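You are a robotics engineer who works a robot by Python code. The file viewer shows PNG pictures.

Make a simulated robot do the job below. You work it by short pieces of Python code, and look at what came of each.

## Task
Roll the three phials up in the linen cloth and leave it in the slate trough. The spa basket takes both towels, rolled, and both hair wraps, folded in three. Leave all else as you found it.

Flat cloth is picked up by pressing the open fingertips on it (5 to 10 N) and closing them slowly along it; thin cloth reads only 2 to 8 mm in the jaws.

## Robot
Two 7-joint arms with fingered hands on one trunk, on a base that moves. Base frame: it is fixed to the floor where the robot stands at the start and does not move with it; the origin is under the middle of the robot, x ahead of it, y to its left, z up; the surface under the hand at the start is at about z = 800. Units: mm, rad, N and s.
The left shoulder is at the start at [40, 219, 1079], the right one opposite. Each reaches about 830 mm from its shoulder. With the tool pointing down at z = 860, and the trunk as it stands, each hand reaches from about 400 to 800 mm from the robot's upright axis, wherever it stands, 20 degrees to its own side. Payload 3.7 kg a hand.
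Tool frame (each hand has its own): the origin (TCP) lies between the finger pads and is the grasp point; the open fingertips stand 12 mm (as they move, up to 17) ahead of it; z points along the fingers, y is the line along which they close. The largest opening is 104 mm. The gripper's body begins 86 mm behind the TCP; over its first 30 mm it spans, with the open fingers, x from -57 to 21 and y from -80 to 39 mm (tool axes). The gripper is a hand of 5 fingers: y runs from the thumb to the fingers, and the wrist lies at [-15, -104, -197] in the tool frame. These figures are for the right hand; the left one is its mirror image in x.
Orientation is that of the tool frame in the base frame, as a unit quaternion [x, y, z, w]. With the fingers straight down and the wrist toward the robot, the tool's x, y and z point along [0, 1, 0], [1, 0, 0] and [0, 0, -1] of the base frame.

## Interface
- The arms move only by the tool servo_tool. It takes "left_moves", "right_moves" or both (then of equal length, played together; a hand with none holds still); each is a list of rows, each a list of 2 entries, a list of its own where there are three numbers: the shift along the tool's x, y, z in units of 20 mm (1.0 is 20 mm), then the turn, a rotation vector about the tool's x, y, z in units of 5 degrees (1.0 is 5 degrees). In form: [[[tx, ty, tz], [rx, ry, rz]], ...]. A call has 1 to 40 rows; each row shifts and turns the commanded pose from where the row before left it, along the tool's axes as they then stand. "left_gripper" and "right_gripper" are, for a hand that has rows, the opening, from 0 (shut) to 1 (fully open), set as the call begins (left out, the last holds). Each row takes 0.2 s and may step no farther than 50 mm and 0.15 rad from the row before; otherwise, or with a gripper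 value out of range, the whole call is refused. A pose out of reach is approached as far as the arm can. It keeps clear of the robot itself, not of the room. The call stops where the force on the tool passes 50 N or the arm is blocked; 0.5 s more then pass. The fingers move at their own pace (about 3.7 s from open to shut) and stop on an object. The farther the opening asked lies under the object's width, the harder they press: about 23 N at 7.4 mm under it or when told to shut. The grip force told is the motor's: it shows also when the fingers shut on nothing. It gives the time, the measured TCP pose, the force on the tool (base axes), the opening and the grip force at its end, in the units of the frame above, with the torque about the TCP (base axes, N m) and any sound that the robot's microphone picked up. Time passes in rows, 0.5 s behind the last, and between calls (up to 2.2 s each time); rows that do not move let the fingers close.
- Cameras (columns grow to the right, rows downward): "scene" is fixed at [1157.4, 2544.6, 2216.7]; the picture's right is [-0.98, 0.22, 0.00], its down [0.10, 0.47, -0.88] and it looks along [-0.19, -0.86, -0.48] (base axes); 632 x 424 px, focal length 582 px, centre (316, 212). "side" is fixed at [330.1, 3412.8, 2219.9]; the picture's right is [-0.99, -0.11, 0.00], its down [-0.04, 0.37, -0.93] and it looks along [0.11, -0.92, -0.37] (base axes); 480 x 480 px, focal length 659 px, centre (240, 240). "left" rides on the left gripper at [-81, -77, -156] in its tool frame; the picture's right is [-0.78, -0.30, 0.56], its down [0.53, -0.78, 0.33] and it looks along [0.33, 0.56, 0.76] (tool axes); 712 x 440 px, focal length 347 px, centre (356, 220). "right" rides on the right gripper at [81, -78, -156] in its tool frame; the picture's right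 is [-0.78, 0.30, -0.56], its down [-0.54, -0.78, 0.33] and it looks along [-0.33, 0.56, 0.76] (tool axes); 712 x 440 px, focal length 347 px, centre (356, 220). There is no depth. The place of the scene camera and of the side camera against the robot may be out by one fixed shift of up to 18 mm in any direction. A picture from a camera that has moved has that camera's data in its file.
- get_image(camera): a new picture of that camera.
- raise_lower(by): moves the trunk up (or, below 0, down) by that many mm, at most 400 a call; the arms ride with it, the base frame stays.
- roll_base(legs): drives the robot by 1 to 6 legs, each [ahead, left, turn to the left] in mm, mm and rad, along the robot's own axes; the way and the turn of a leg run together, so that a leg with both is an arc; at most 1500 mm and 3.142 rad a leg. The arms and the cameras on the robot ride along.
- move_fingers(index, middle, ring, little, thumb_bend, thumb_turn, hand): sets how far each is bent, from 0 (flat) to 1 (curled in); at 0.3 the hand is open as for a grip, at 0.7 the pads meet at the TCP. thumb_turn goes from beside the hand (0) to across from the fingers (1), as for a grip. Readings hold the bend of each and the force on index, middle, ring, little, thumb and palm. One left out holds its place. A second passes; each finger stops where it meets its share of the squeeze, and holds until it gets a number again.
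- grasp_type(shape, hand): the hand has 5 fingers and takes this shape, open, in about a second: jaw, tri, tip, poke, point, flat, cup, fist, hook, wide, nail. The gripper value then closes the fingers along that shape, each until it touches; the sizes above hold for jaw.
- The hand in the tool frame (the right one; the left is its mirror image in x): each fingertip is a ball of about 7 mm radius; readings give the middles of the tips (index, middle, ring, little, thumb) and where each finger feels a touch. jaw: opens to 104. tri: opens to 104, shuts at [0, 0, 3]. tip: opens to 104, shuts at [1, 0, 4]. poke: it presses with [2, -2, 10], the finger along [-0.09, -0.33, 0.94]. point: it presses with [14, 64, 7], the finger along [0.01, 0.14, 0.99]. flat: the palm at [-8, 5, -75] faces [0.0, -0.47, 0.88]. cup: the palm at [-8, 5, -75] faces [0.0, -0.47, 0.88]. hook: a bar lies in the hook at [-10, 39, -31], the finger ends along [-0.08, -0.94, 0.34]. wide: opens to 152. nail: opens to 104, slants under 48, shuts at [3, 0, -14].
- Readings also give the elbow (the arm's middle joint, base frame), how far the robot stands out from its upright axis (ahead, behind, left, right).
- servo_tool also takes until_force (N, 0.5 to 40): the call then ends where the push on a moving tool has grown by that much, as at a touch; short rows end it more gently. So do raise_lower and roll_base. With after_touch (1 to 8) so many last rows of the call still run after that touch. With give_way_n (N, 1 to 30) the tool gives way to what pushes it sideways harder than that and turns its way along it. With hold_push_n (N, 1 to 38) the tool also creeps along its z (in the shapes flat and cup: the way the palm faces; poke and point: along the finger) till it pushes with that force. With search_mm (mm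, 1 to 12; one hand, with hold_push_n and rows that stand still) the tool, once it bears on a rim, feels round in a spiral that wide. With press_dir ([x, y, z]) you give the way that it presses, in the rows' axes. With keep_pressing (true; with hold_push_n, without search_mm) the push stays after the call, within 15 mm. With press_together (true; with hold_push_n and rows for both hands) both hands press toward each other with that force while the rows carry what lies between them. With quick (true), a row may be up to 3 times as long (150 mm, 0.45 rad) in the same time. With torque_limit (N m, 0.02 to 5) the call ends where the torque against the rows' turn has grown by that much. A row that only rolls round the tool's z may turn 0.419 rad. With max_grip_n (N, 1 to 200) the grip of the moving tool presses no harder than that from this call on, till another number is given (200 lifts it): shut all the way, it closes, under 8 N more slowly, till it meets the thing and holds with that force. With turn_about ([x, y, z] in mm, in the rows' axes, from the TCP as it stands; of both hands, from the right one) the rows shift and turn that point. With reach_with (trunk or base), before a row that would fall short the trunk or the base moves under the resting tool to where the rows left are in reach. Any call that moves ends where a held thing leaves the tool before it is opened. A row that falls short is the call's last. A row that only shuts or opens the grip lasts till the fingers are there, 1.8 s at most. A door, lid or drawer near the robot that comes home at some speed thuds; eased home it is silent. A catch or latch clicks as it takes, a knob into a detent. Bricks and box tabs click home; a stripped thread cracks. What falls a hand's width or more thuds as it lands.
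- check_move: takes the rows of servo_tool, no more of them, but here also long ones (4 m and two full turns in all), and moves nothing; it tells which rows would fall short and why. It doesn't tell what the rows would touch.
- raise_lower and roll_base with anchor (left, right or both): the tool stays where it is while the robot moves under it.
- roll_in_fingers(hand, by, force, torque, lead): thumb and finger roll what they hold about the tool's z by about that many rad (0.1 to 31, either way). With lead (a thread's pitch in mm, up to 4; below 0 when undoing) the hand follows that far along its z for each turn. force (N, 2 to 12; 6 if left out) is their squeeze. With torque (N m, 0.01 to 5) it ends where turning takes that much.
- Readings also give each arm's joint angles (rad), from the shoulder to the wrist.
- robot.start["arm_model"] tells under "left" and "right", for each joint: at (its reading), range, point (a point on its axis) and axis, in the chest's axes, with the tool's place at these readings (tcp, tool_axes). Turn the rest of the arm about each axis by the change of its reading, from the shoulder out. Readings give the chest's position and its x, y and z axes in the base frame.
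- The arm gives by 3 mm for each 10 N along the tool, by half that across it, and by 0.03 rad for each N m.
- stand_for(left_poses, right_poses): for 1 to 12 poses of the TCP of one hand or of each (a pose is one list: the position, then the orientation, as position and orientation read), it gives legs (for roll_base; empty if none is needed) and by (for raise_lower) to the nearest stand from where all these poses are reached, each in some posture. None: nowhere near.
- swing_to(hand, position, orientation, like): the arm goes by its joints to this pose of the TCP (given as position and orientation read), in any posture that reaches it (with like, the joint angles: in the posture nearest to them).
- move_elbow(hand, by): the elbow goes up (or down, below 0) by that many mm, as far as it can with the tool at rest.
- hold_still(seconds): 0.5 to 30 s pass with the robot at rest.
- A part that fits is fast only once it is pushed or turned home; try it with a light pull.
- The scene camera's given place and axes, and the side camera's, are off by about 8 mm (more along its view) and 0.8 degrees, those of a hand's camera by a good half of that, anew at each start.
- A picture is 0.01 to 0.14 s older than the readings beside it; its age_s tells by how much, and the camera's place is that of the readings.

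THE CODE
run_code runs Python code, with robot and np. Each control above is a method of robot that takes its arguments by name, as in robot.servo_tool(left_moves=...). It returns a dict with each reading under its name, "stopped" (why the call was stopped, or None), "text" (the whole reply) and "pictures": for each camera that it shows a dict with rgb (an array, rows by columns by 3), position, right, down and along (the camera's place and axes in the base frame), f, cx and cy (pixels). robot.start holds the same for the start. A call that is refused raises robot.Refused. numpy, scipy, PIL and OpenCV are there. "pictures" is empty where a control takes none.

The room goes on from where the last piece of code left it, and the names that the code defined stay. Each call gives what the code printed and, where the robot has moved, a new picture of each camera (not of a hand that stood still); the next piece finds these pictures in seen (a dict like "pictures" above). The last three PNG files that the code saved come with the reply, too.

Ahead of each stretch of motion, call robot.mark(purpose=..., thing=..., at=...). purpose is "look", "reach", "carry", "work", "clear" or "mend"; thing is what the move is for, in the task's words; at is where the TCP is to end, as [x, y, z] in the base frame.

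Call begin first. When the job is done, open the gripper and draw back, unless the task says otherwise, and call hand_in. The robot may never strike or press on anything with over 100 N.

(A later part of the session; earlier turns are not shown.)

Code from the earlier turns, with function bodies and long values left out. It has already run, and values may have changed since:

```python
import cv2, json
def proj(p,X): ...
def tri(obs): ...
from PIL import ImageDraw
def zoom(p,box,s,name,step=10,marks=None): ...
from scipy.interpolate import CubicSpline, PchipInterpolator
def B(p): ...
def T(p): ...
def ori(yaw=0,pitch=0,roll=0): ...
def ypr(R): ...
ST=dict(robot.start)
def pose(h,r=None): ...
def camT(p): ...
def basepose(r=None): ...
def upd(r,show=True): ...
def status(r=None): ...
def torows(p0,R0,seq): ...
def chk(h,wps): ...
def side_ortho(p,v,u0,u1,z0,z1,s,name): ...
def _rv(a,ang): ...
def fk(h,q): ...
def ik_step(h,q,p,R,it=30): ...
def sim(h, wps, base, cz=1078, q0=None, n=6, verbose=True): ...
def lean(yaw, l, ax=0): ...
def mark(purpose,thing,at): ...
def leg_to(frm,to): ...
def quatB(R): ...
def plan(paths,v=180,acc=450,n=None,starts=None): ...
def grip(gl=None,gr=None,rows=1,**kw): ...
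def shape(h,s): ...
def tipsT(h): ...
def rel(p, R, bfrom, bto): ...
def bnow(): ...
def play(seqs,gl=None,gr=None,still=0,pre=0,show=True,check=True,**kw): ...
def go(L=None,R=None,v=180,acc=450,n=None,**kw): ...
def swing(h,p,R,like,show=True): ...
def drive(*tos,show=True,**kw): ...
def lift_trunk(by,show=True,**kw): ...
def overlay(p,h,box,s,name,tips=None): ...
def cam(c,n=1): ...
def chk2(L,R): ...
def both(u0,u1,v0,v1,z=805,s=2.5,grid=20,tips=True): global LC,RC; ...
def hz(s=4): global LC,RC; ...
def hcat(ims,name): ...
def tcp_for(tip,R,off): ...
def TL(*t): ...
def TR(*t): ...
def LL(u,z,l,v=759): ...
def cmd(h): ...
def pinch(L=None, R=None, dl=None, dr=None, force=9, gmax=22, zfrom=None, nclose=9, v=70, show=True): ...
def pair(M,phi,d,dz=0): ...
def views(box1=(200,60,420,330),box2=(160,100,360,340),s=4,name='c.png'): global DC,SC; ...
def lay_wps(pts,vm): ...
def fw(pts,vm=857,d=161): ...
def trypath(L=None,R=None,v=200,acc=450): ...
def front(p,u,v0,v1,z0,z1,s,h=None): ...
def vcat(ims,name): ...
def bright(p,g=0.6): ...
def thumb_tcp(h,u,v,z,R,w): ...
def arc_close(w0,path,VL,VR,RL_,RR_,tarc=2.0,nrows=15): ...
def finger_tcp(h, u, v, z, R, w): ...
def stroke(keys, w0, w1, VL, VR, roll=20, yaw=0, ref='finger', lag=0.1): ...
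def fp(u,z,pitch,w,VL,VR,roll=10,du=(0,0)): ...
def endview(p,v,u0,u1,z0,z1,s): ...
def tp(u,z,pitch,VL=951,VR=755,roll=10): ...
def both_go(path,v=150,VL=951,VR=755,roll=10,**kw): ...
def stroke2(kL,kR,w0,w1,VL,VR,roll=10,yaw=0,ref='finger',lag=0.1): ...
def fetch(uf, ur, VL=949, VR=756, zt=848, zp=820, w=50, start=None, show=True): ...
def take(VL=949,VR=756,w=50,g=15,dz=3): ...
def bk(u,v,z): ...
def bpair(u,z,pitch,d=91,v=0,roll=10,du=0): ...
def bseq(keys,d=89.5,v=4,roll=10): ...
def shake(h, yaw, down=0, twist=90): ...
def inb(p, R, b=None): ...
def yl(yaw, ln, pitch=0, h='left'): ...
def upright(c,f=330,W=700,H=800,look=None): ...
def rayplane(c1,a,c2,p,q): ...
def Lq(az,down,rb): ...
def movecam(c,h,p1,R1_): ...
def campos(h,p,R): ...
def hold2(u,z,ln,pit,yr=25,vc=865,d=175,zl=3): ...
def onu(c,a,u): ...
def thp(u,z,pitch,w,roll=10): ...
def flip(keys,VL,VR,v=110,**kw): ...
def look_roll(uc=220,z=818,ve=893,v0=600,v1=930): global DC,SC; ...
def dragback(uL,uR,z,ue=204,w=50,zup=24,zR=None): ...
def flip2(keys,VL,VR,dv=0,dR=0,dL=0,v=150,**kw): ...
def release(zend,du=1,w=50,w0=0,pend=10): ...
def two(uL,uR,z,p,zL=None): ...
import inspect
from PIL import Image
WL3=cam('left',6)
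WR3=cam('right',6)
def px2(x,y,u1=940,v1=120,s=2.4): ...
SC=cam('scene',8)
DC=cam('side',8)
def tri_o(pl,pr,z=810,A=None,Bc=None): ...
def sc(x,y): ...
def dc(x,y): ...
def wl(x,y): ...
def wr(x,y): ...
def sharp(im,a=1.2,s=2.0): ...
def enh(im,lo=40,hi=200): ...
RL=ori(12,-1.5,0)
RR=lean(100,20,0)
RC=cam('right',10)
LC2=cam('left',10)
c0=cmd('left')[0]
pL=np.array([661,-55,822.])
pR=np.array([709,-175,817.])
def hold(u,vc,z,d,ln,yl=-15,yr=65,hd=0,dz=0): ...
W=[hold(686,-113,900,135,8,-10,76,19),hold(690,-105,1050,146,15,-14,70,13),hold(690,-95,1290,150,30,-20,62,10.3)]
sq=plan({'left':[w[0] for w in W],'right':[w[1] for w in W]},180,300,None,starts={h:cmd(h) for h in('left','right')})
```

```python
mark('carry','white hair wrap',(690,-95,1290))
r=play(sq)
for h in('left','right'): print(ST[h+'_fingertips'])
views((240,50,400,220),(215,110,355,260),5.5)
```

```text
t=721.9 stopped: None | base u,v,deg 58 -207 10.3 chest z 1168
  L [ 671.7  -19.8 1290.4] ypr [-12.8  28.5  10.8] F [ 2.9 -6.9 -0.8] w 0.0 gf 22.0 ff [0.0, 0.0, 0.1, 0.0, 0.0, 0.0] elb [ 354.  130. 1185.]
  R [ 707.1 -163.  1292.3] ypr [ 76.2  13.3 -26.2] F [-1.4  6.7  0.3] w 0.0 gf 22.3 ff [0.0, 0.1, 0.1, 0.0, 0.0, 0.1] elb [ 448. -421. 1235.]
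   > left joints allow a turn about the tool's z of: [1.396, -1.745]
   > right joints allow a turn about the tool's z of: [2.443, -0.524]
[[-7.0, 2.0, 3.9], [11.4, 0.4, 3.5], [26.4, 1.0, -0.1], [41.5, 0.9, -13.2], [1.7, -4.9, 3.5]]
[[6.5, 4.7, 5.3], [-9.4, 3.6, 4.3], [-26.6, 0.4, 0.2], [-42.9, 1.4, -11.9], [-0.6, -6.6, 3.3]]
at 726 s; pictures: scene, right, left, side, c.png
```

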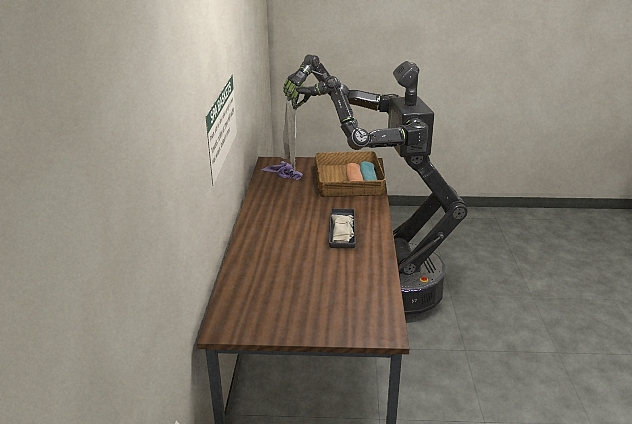

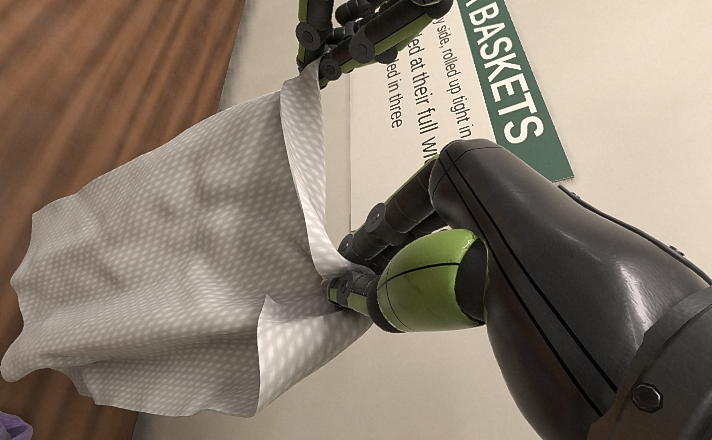

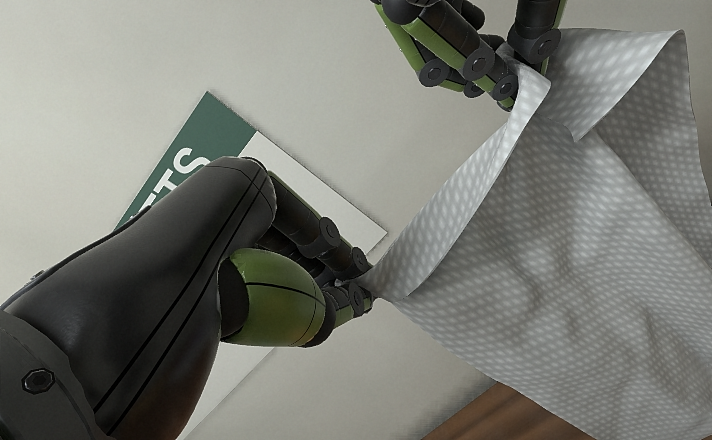

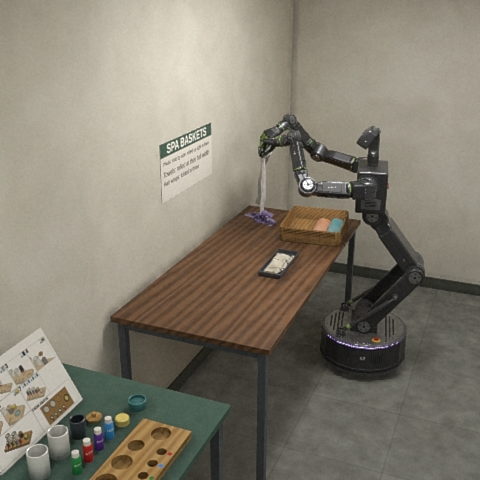

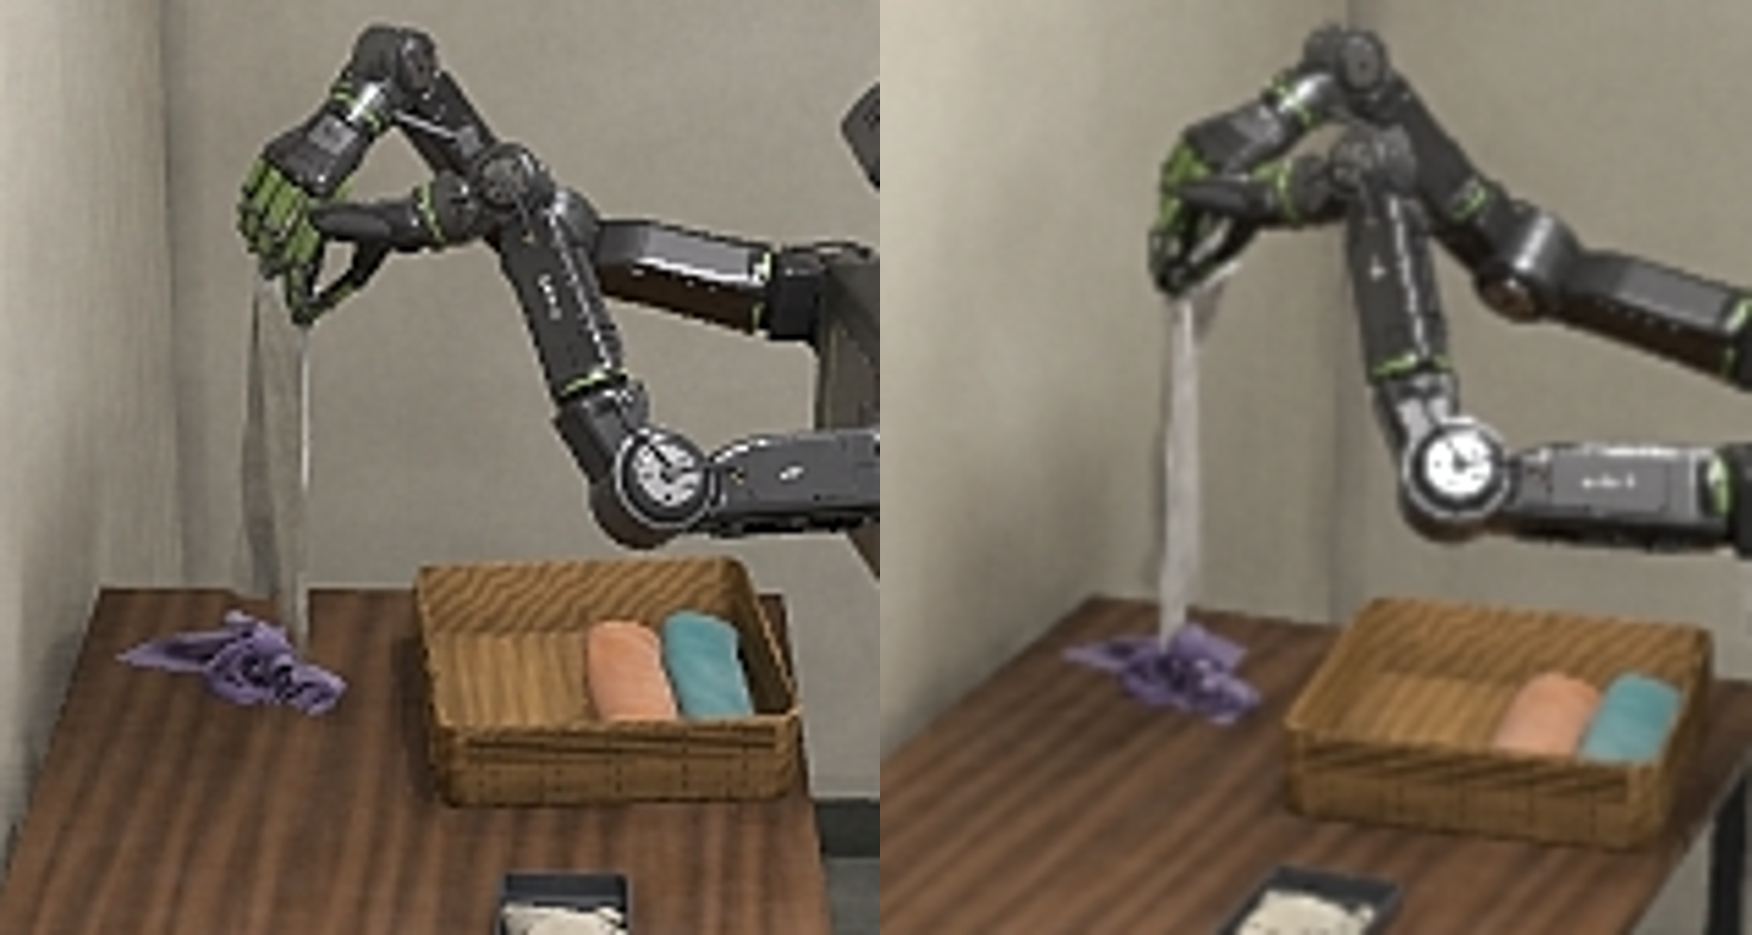

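```python
RC=cam('right',6);LC=cam('left',6)
print('flap corner',tri([(RC,265,296),(LC,577,140)]))
print('fold',tri([(RC,257,415),(LC,683,31)]))
print('D',tri([(RC,281,97),(LC,408,295)]))
P0=(pose('left')[0]+pose('right')[0])/2; n=np.array([np.cos(np.radians(12)),np.sin(np.radians(12)),0])
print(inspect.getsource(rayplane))
# orthographic picture in the cloth's plane
def planeview(c,P0,n,w=(-260,200),z=(800,1330),s=1.8,grid=50):
    e=np.array([-n[1],n[0],0]); W_=int((w[1]-w[0])*s); H=int((z[1]-z[0])*s)
    a=w[1]-(np.arange(W_)+.5)/s; zz=z[1]-(np.arange(H)+.5)/s
    X=np.array([P0[0],P0[1],0])+a[None,:,None]*e+zz[:,None,None]*np.array([0,0,1.])
    uv=proj(c,X).astype(np.float32); uv[((X-c['position'])@c['along'])<=0]=-100
    im=Image.fromarray(cv2.remap(c['rgb'],uv[...,0]-.5,uv[...,1]-.5,cv2.INTER_CUBIC)); d=ImageDraw.Draw(im,'RGBA')
    for x in np.arange(np.ceil(w[0]/grid)*grid,w[1],grid): d.line([((w[1]-x)*s,0),((w[1]-x)*s,H)],fill=(255,255,0,70)); d.text(((w[1]-x)*s+2,2),str(int(x)),fill=(255,255,0,255))
    for x in np.arange(np.ceil(z[0]/grid)*grid,z[1],grid): d.line([(0,(z[1]-x)*s),(W_,(z[1]-x)*s)],fill=(255,255,0,70)); d.text((2,(z[1]-x)*s-11),str(int(x)),fill=(255,255,0,255))
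    return im
hcat([planeview(LC,P0,n),planeview(RC,P0,n)],'a.png')
print(onu(SC,240+303/5.5,50+655/5.5,685) if True else '')
```

```text
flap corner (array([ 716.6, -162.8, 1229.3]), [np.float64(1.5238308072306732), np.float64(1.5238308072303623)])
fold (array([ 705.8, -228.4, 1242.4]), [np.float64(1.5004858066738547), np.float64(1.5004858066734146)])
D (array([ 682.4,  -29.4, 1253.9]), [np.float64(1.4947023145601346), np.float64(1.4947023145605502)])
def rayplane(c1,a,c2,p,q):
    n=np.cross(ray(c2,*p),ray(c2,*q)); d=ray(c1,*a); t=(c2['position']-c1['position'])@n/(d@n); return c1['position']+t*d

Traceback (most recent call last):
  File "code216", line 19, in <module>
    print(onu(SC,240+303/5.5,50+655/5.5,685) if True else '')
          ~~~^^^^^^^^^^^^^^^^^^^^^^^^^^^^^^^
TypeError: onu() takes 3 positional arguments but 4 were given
at 727 s; pictures: a.png
```

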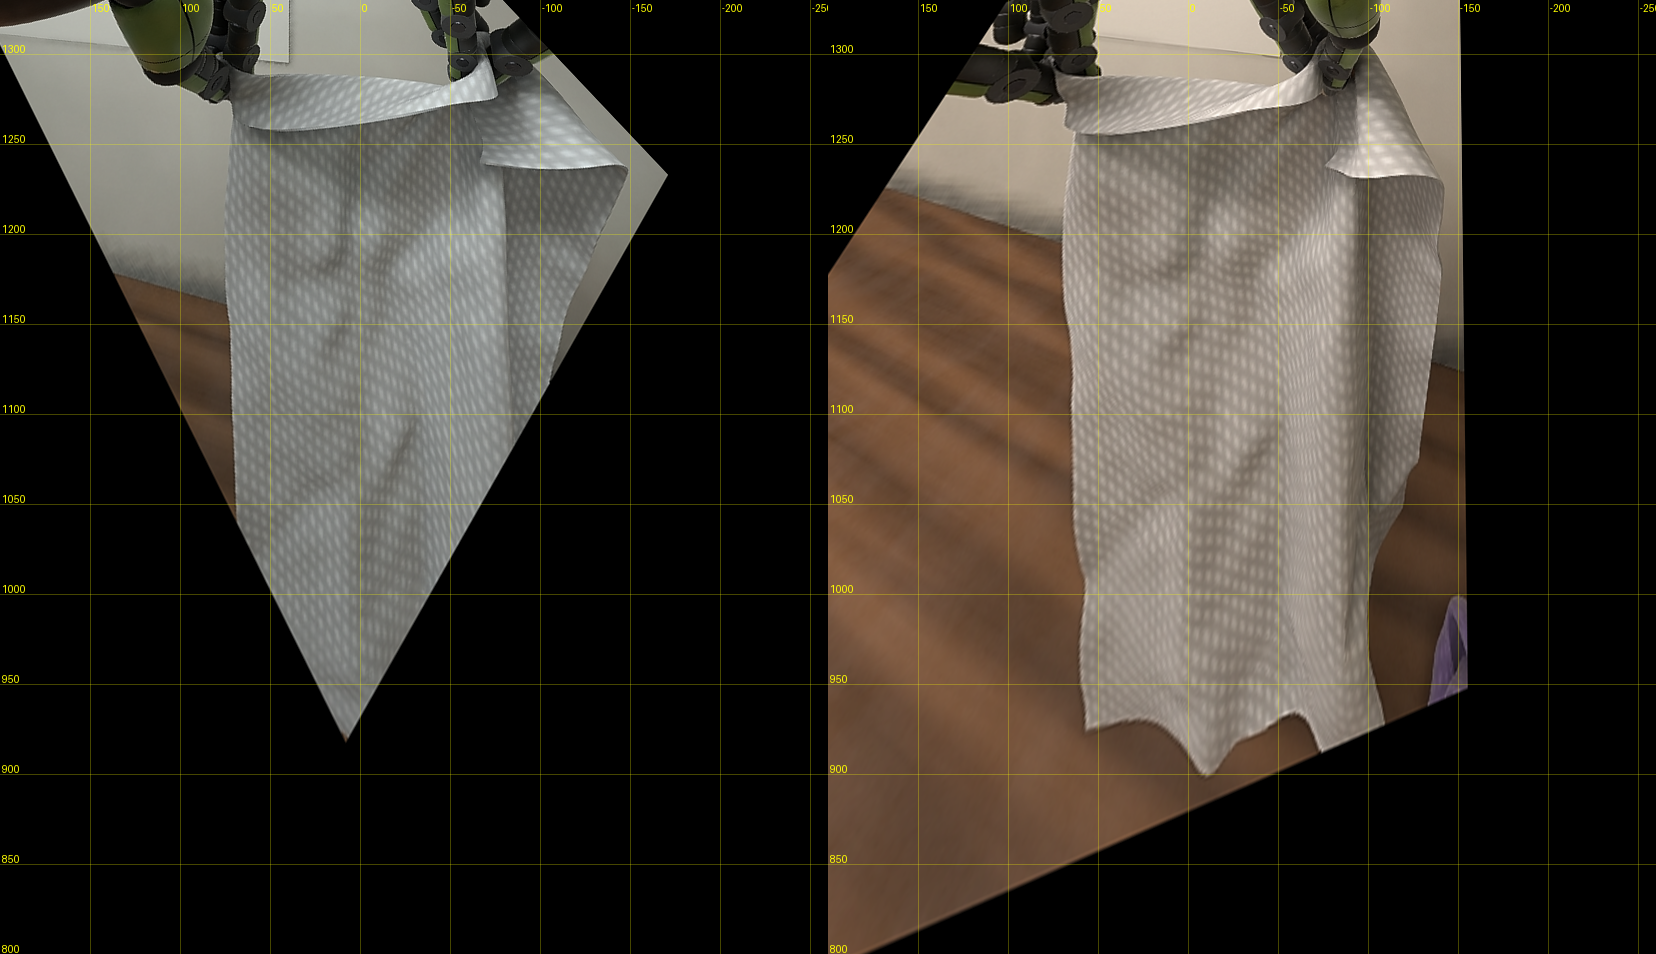

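```python
mark('carry','white hair wrap',(505,850,1245))
W=[hold(782,-75,1245,140,30,-22,58,10.3)]
print(trypath([w[0] for w in W],[w[1] for w in W]))
r=go(L=[w[0] for w in W],R=[w[1] for w in W],v=120,acc=250)
r=drive((-230,850,0))
views((250,90,420,330),(190,140,350,340),4)
```

```text
N=5 every row is in reach
t=729.2 stopped: None | base u,v,deg 58 -207 10.3 chest z 1168
  L [ 771.8   -7.4 1245.2] ypr [-15.2  28.2  12.1] F [ 0.9 -1.1 -0.3] w 0.0 gf 22.0 ff [0.0, 0.0, 0.1, 0.0, 0.0, 0.0] elb [ 366.   95. 1189.]
  R [ 795.3 -144.5 1241.6] ypr [ 72.4  14.8 -25.8] F [0.2 0.9 0.1] w 0.0 gf 22.6 ff [0.1, 0.1, 0.1, 0.1, 0.0, 0.0] elb [ 439. -363. 1255.]
   > left joints allow a turn about the tool's z of: [0.698, -1.222]
   > right joints allow a turn about the tool's z of: [1.92, 0.0]
t=735.6 stopped: None | base u,v,deg -220 819 -0.8 chest z 1168
  L [ 517.   878.3 1245.9] ypr [-26.2  28.2  12.2] F [ 0.6 -1.5 -0.3] w 0.0 gf 22.4 ff [0.0, 0.0, 0.0, 0.0, 0.0, 0.0] elb [ 139. 1056. 1189.]
  R [ 514.3  739.  1241.9] ypr [ 61.3  14.8 -25.7] F [0.5 0.3 0.3] w 0.0 gf 22.1 ff [0.0, 0.0, 0.0, 0.0, 0.0, 0.0] elb [ 123.  593. 1254.]
at 738 s; pictures: scene, right, left, side, c.png
```

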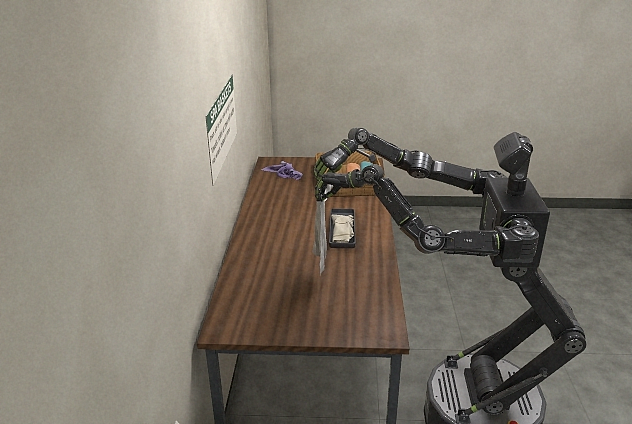

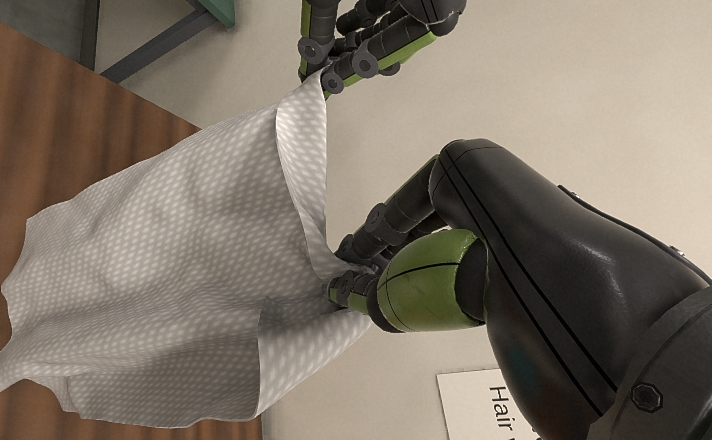

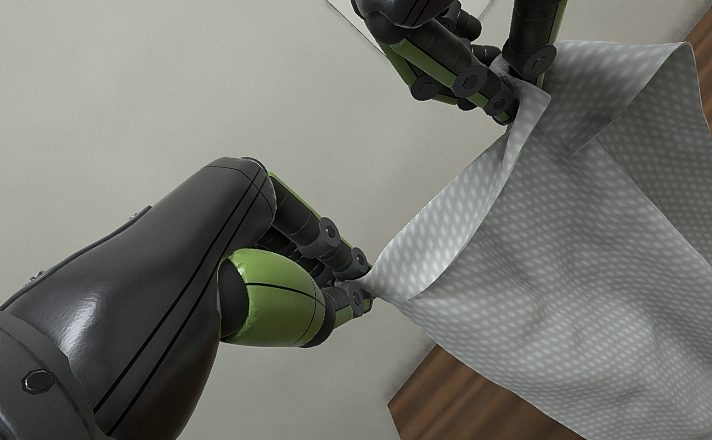

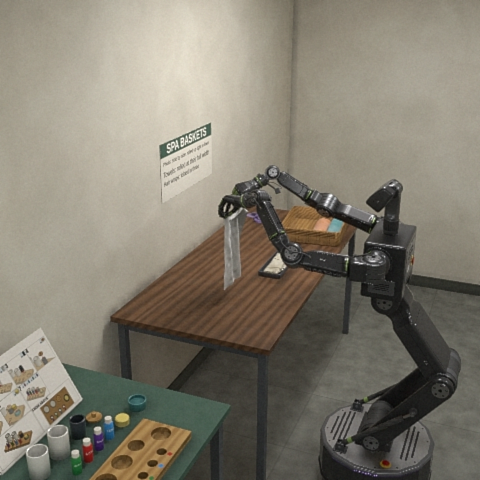

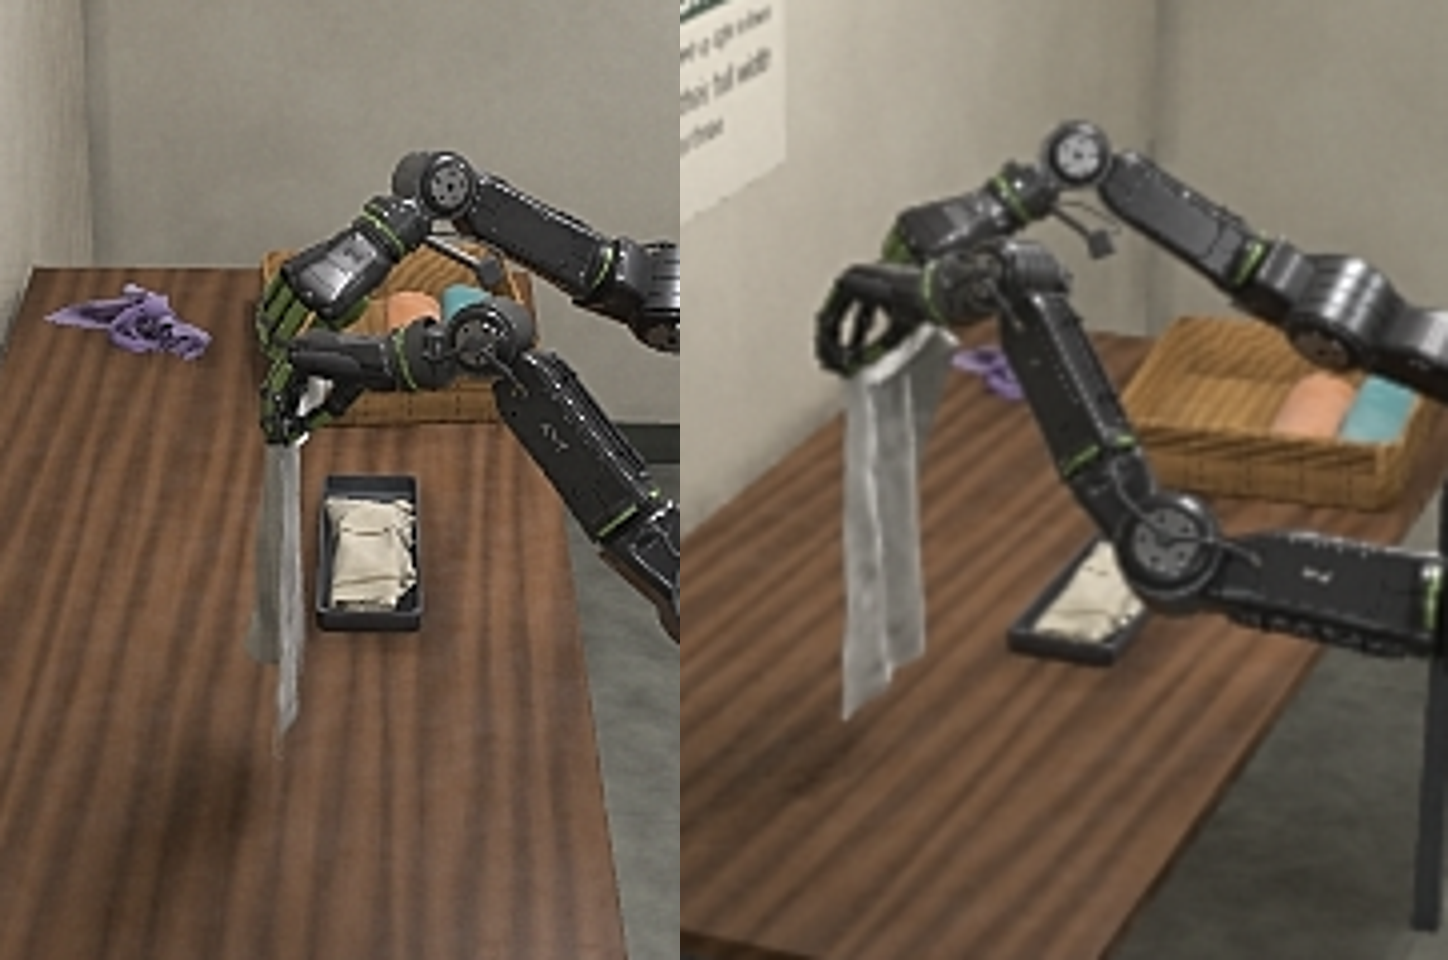

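```python
print('BL',tri([(SC,250+280/4,90+755/4),(DC,190+(846-680)/4,140+719/4)]))
print('BR',tri([(SC,250+250/4,90+658/4),(DC,190+(924-680)/4,140+652/4)]))
print('grip',tri([(SC,250+285/4,90+440/4),(DC,190+(846-680)/4,140+372/4)]),pose('left')[0])
def holdseq(keys,vc,d,yl,yr,dz=0,dR=0):
    K=np.array(keys,float); f=PchipInterpolator(K[:,0],K[:,1:]); N=int(round(K[-1,0]/0.2)); W=[]
    for k in range(1,N+1):
        u,z,l=f(min(0.2*k,K[-1,0])); a,b=hold(u,vc,z,d,l,yl,yr,0,dz); W.append((a,(b[0]+[dR,0,0],b[1])))
    return {'left':[x[0] for x in W],'right':[x[1] for x in W]}
keys=[(0,516,1244,30),(0.4,508,1222,30),(0.8,482,1180,30),(1.6,405,1105,28),(2.4,310,1040,24),(3.2,222,1002,18),(3.6,198,992,14),(4.0,186,965,8),(4.4,180,940,3)]
sq=holdseq(keys,809,140,-22,58)
t=robot.check_move(**{h+'_moves':torows(*cmd(h),sq[h]) for h in sq})['text']; print(t[:300])
for h in sq: sim(h,sq[h][3::6],(-220,819,-0.8),1168)
```

```text
BL (array([541. , 632.8, 655.9]), [np.float64(50.54403826254215), np.float64(50.5440382625425)])
BR (array([591.4, 234.1, 539.7]), [np.float64(39.373486409412955), np.float64(39.37348640941315)])
grip (array([ 526.9,  698.9, 1122.4]), [np.float64(20.21976594012735), np.float64(20.21976594012734)]) [ 517.   878.3 1245.9]
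every row is in reach
left fingertips at the last pose, as now bent (base frame): [[405.0, 795.0, 932.0], [414.0, 812.0, 932.0], [423.0, 824.0, 937.0], [432.0, 835.0, 949.0], [404.0, 807.0, 933.0]]
right fingertips at the last pose, as now bent (base frame): [[362.0, 670.0, 938.0], [372.0, 657.0, 93
  err 0 0.00 q [ 1.4   0.24 -0.75  1.29  0.55 -1.22  0.27] margin 0.64 j2 elbow [ 132. 1093. 1130.] wrist [ 304.  932. 1305.]
  err 0 0.00 q [ 1.1   0.46 -0.84  1.92  0.46 -1.42  0.58] margin 0.59 j6 elbow [  89. 1158. 1048.] wrist [ 189.  932. 1206.]
  err 0 0.00 q [ 1.02  0.6  -1.02  2.35  0.48 -1.64  0.91] margin 0.16 j4 elbow [  61. 1197. 1036.] wrist [  74.  932. 1162.]
  err 0 0.00 q [ 1.08  0.67 -1.2   2.33  0.68 -1.57  1.08] margin 0.19 j4 elbow [  58. 1214. 1053.] wrist [  79.  932. 1132.]
  err 0 0.00 q [ 1.53  0.24 -0.75  0.99  1.11 -1.18 -0.62] margin 0.64 j2 elbow [ 127.  532. 1169.] wrist [ 346.  643. 1330.]
  err 0 0.00 q [ 1.18  0.53 -0.82  1.74  1.01 -1.22 -0.2 ] margin 0.77 j4 elbow [  79.  445. 1074.] wrist [ 233.  643. 1228.]
  err 0 0.00 q [ 1.01  0.73 -0.88  2.22  0.98 -1.3   0.14] margin 0.29 j4 elbow [  30.  395. 1047.] wrist [ 120.  643. 1176.]
  err 0 0.00 q [ 0.96  0.76 -0.98  2.19  1.11 -1.27  0.2 ] margin 0.33 j4 elbow [  17.  388. 1038.] wrist [ 127.  643. 1135.]
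at 738 s; pictures: scene, side
```

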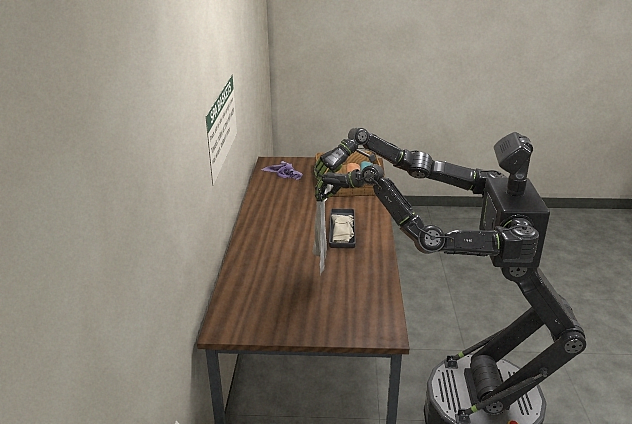

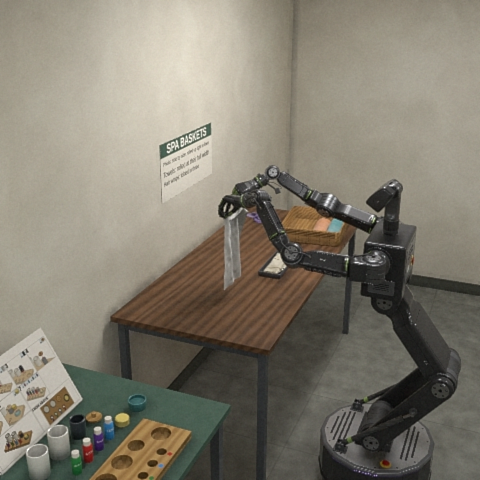

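```python
for z in(1243,900,880,860,840): print(z,proj(SC,np.array([517,878.,z])).round(1),proj(DC,np.array([517,878.,z])).round(1))
print('seen scene',(250+285/4,90+440/4),(250+280/4,90+755/4),'side',(190+(846-680)/4,140+372/4),(190+(846-680)/4,140+719/4))
mark('work','white hair wrap',(180,809,940))
r=play(sq,still=1)
both(140,520,600,940,z=804,s=2.5,grid=20,tips=False)
views((290,180,430,330),(200,220,330,350),6)
```

```text
1243 [321.  198.7] [219.8 217.1]
900 [320.6 276.5] [220.6 287.6]
880 [320.6 280.7] [220.7 291.5]
860 [320.6 284.8] [220.7 295.4]
840 [320.6 288.9] [220.8 299.3]
seen scene (321.25, 200.0) (320.0, 278.75) side (231.5, 233.0) (231.5, 319.75)
t=742.8 stopped: None | base u,v,deg -220 819 -0.8 chest z 1168
  L [181.4 879.6 936.1] ypr [-22.6   3.3   0.9] F [ 0.5 -5.2 -0.6] w 0.0 gf 22.2 ff [0.0, 0.1, 0.0, 0.0, 0.0, 0.1] elb [  16. 1161.  951.]
  R [174.4 734.7 942.5] ypr [58.7  1.2 -2.1] F [0.3 5.  0.4] w 0.0 gf 21.7 ff [0.0, 0.0, 0.1, 0.1, 0.1, 0.0] elb [  7. 410. 996.]
   > left joints allow a turn about the tool's z of: [4.014, -0.349]
   > right joints allow a turn about the tool's z of: [1.047, -3.491]
at 743 s; pictures: scene, right, left, side, a.png, b.png, c.png
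```

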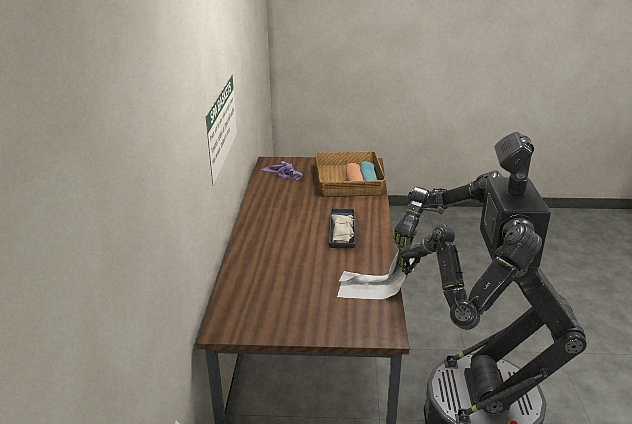

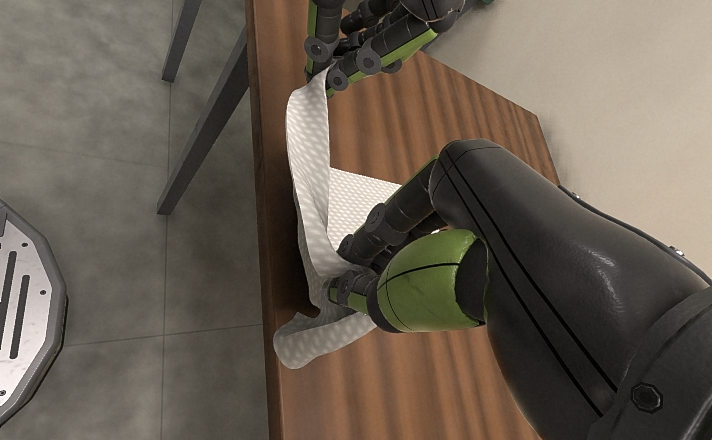

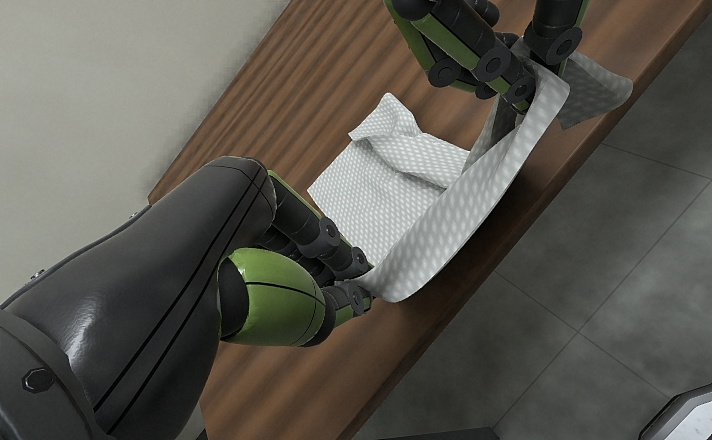

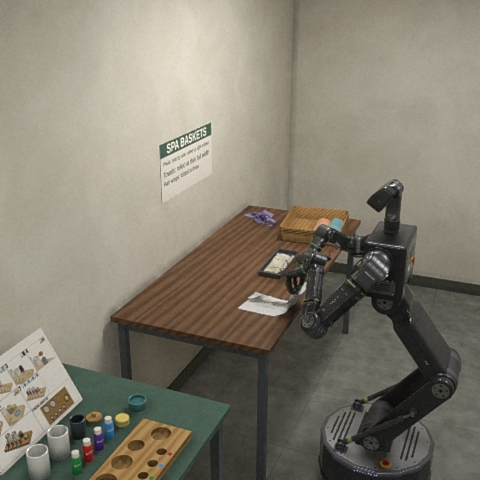

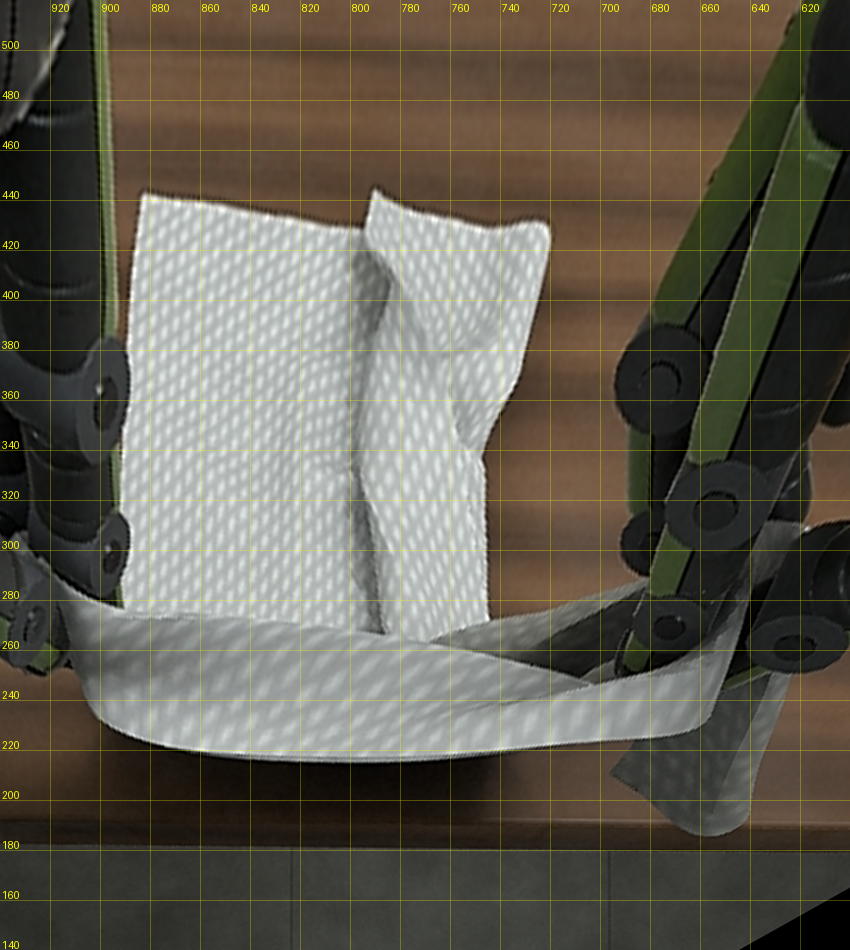

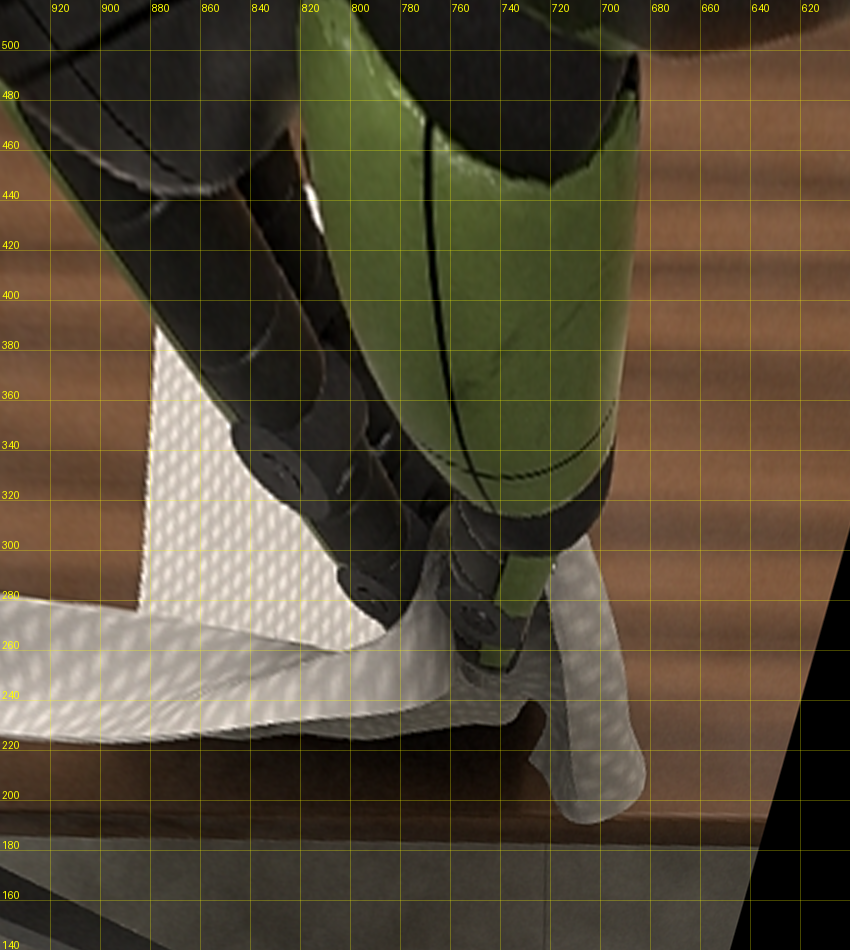

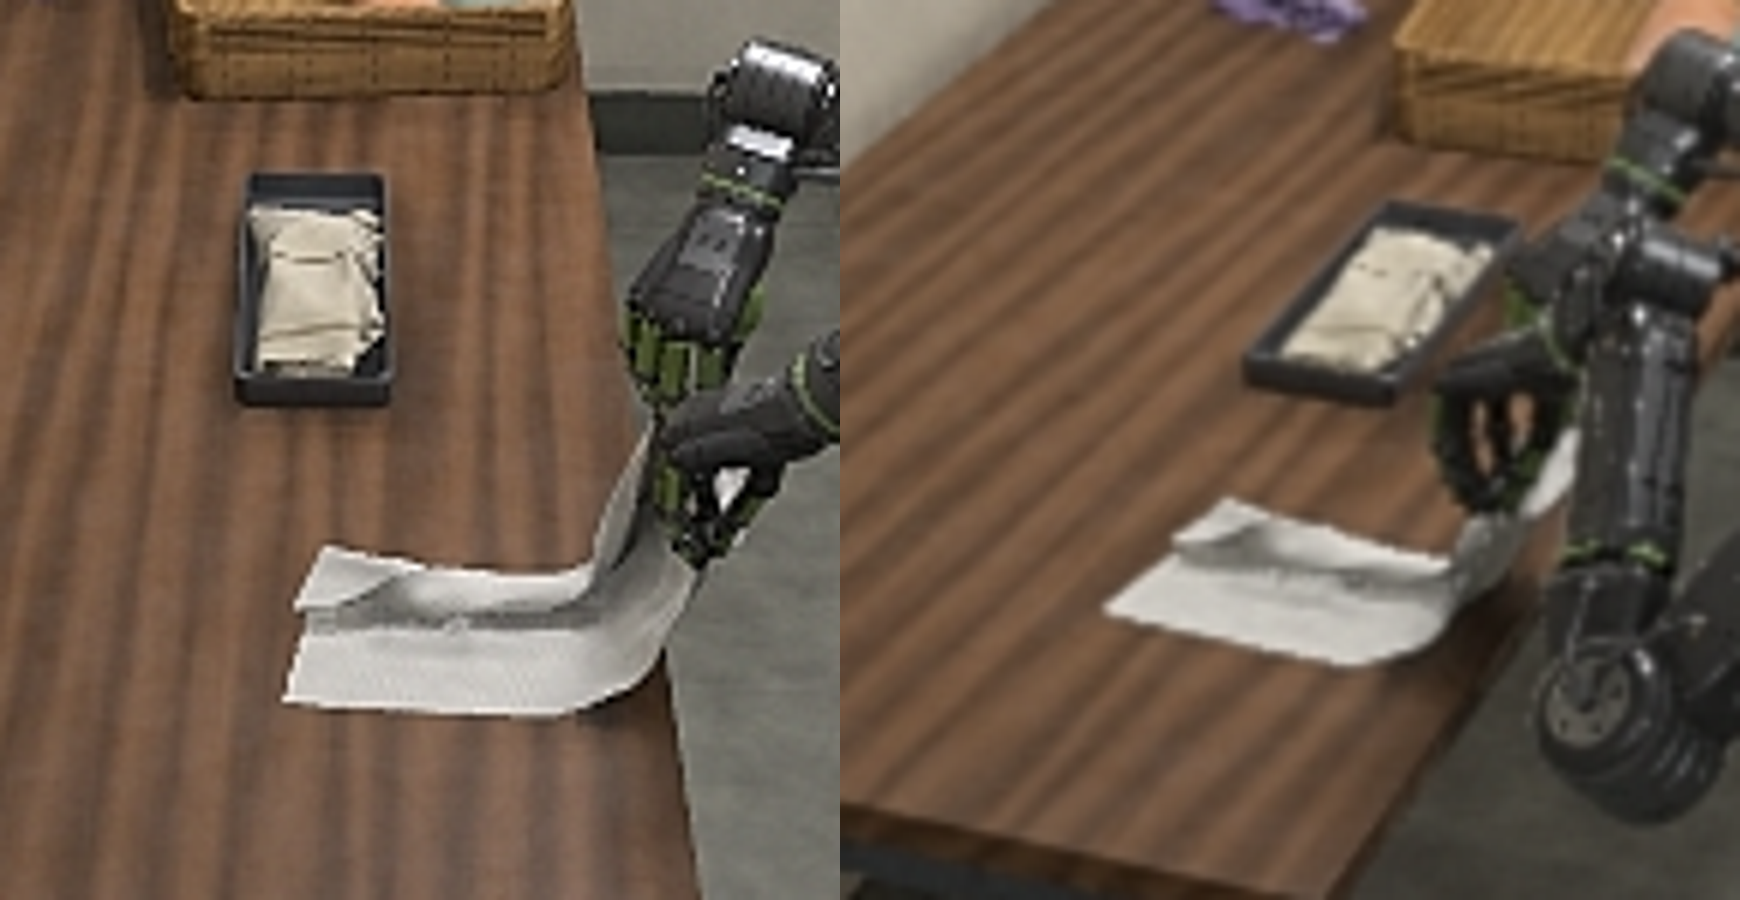

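```python
LC=cam('left',12)
enh(sharp(zoom(LC,(295,80,495,260),7,None,step=0),0.8),60,240).save('a.png')
SC=cam('scene',10);DC=cam('side',10)
hcat([enh(zoom(SC,(330,255,405,305),12,None,step=0),60,230),enh(zoom(DC,(233,280,303,325),13.3,None,step=0),60,230)],'b.png')
```

```text
at 743 s; pictures: a.png, b.png
```

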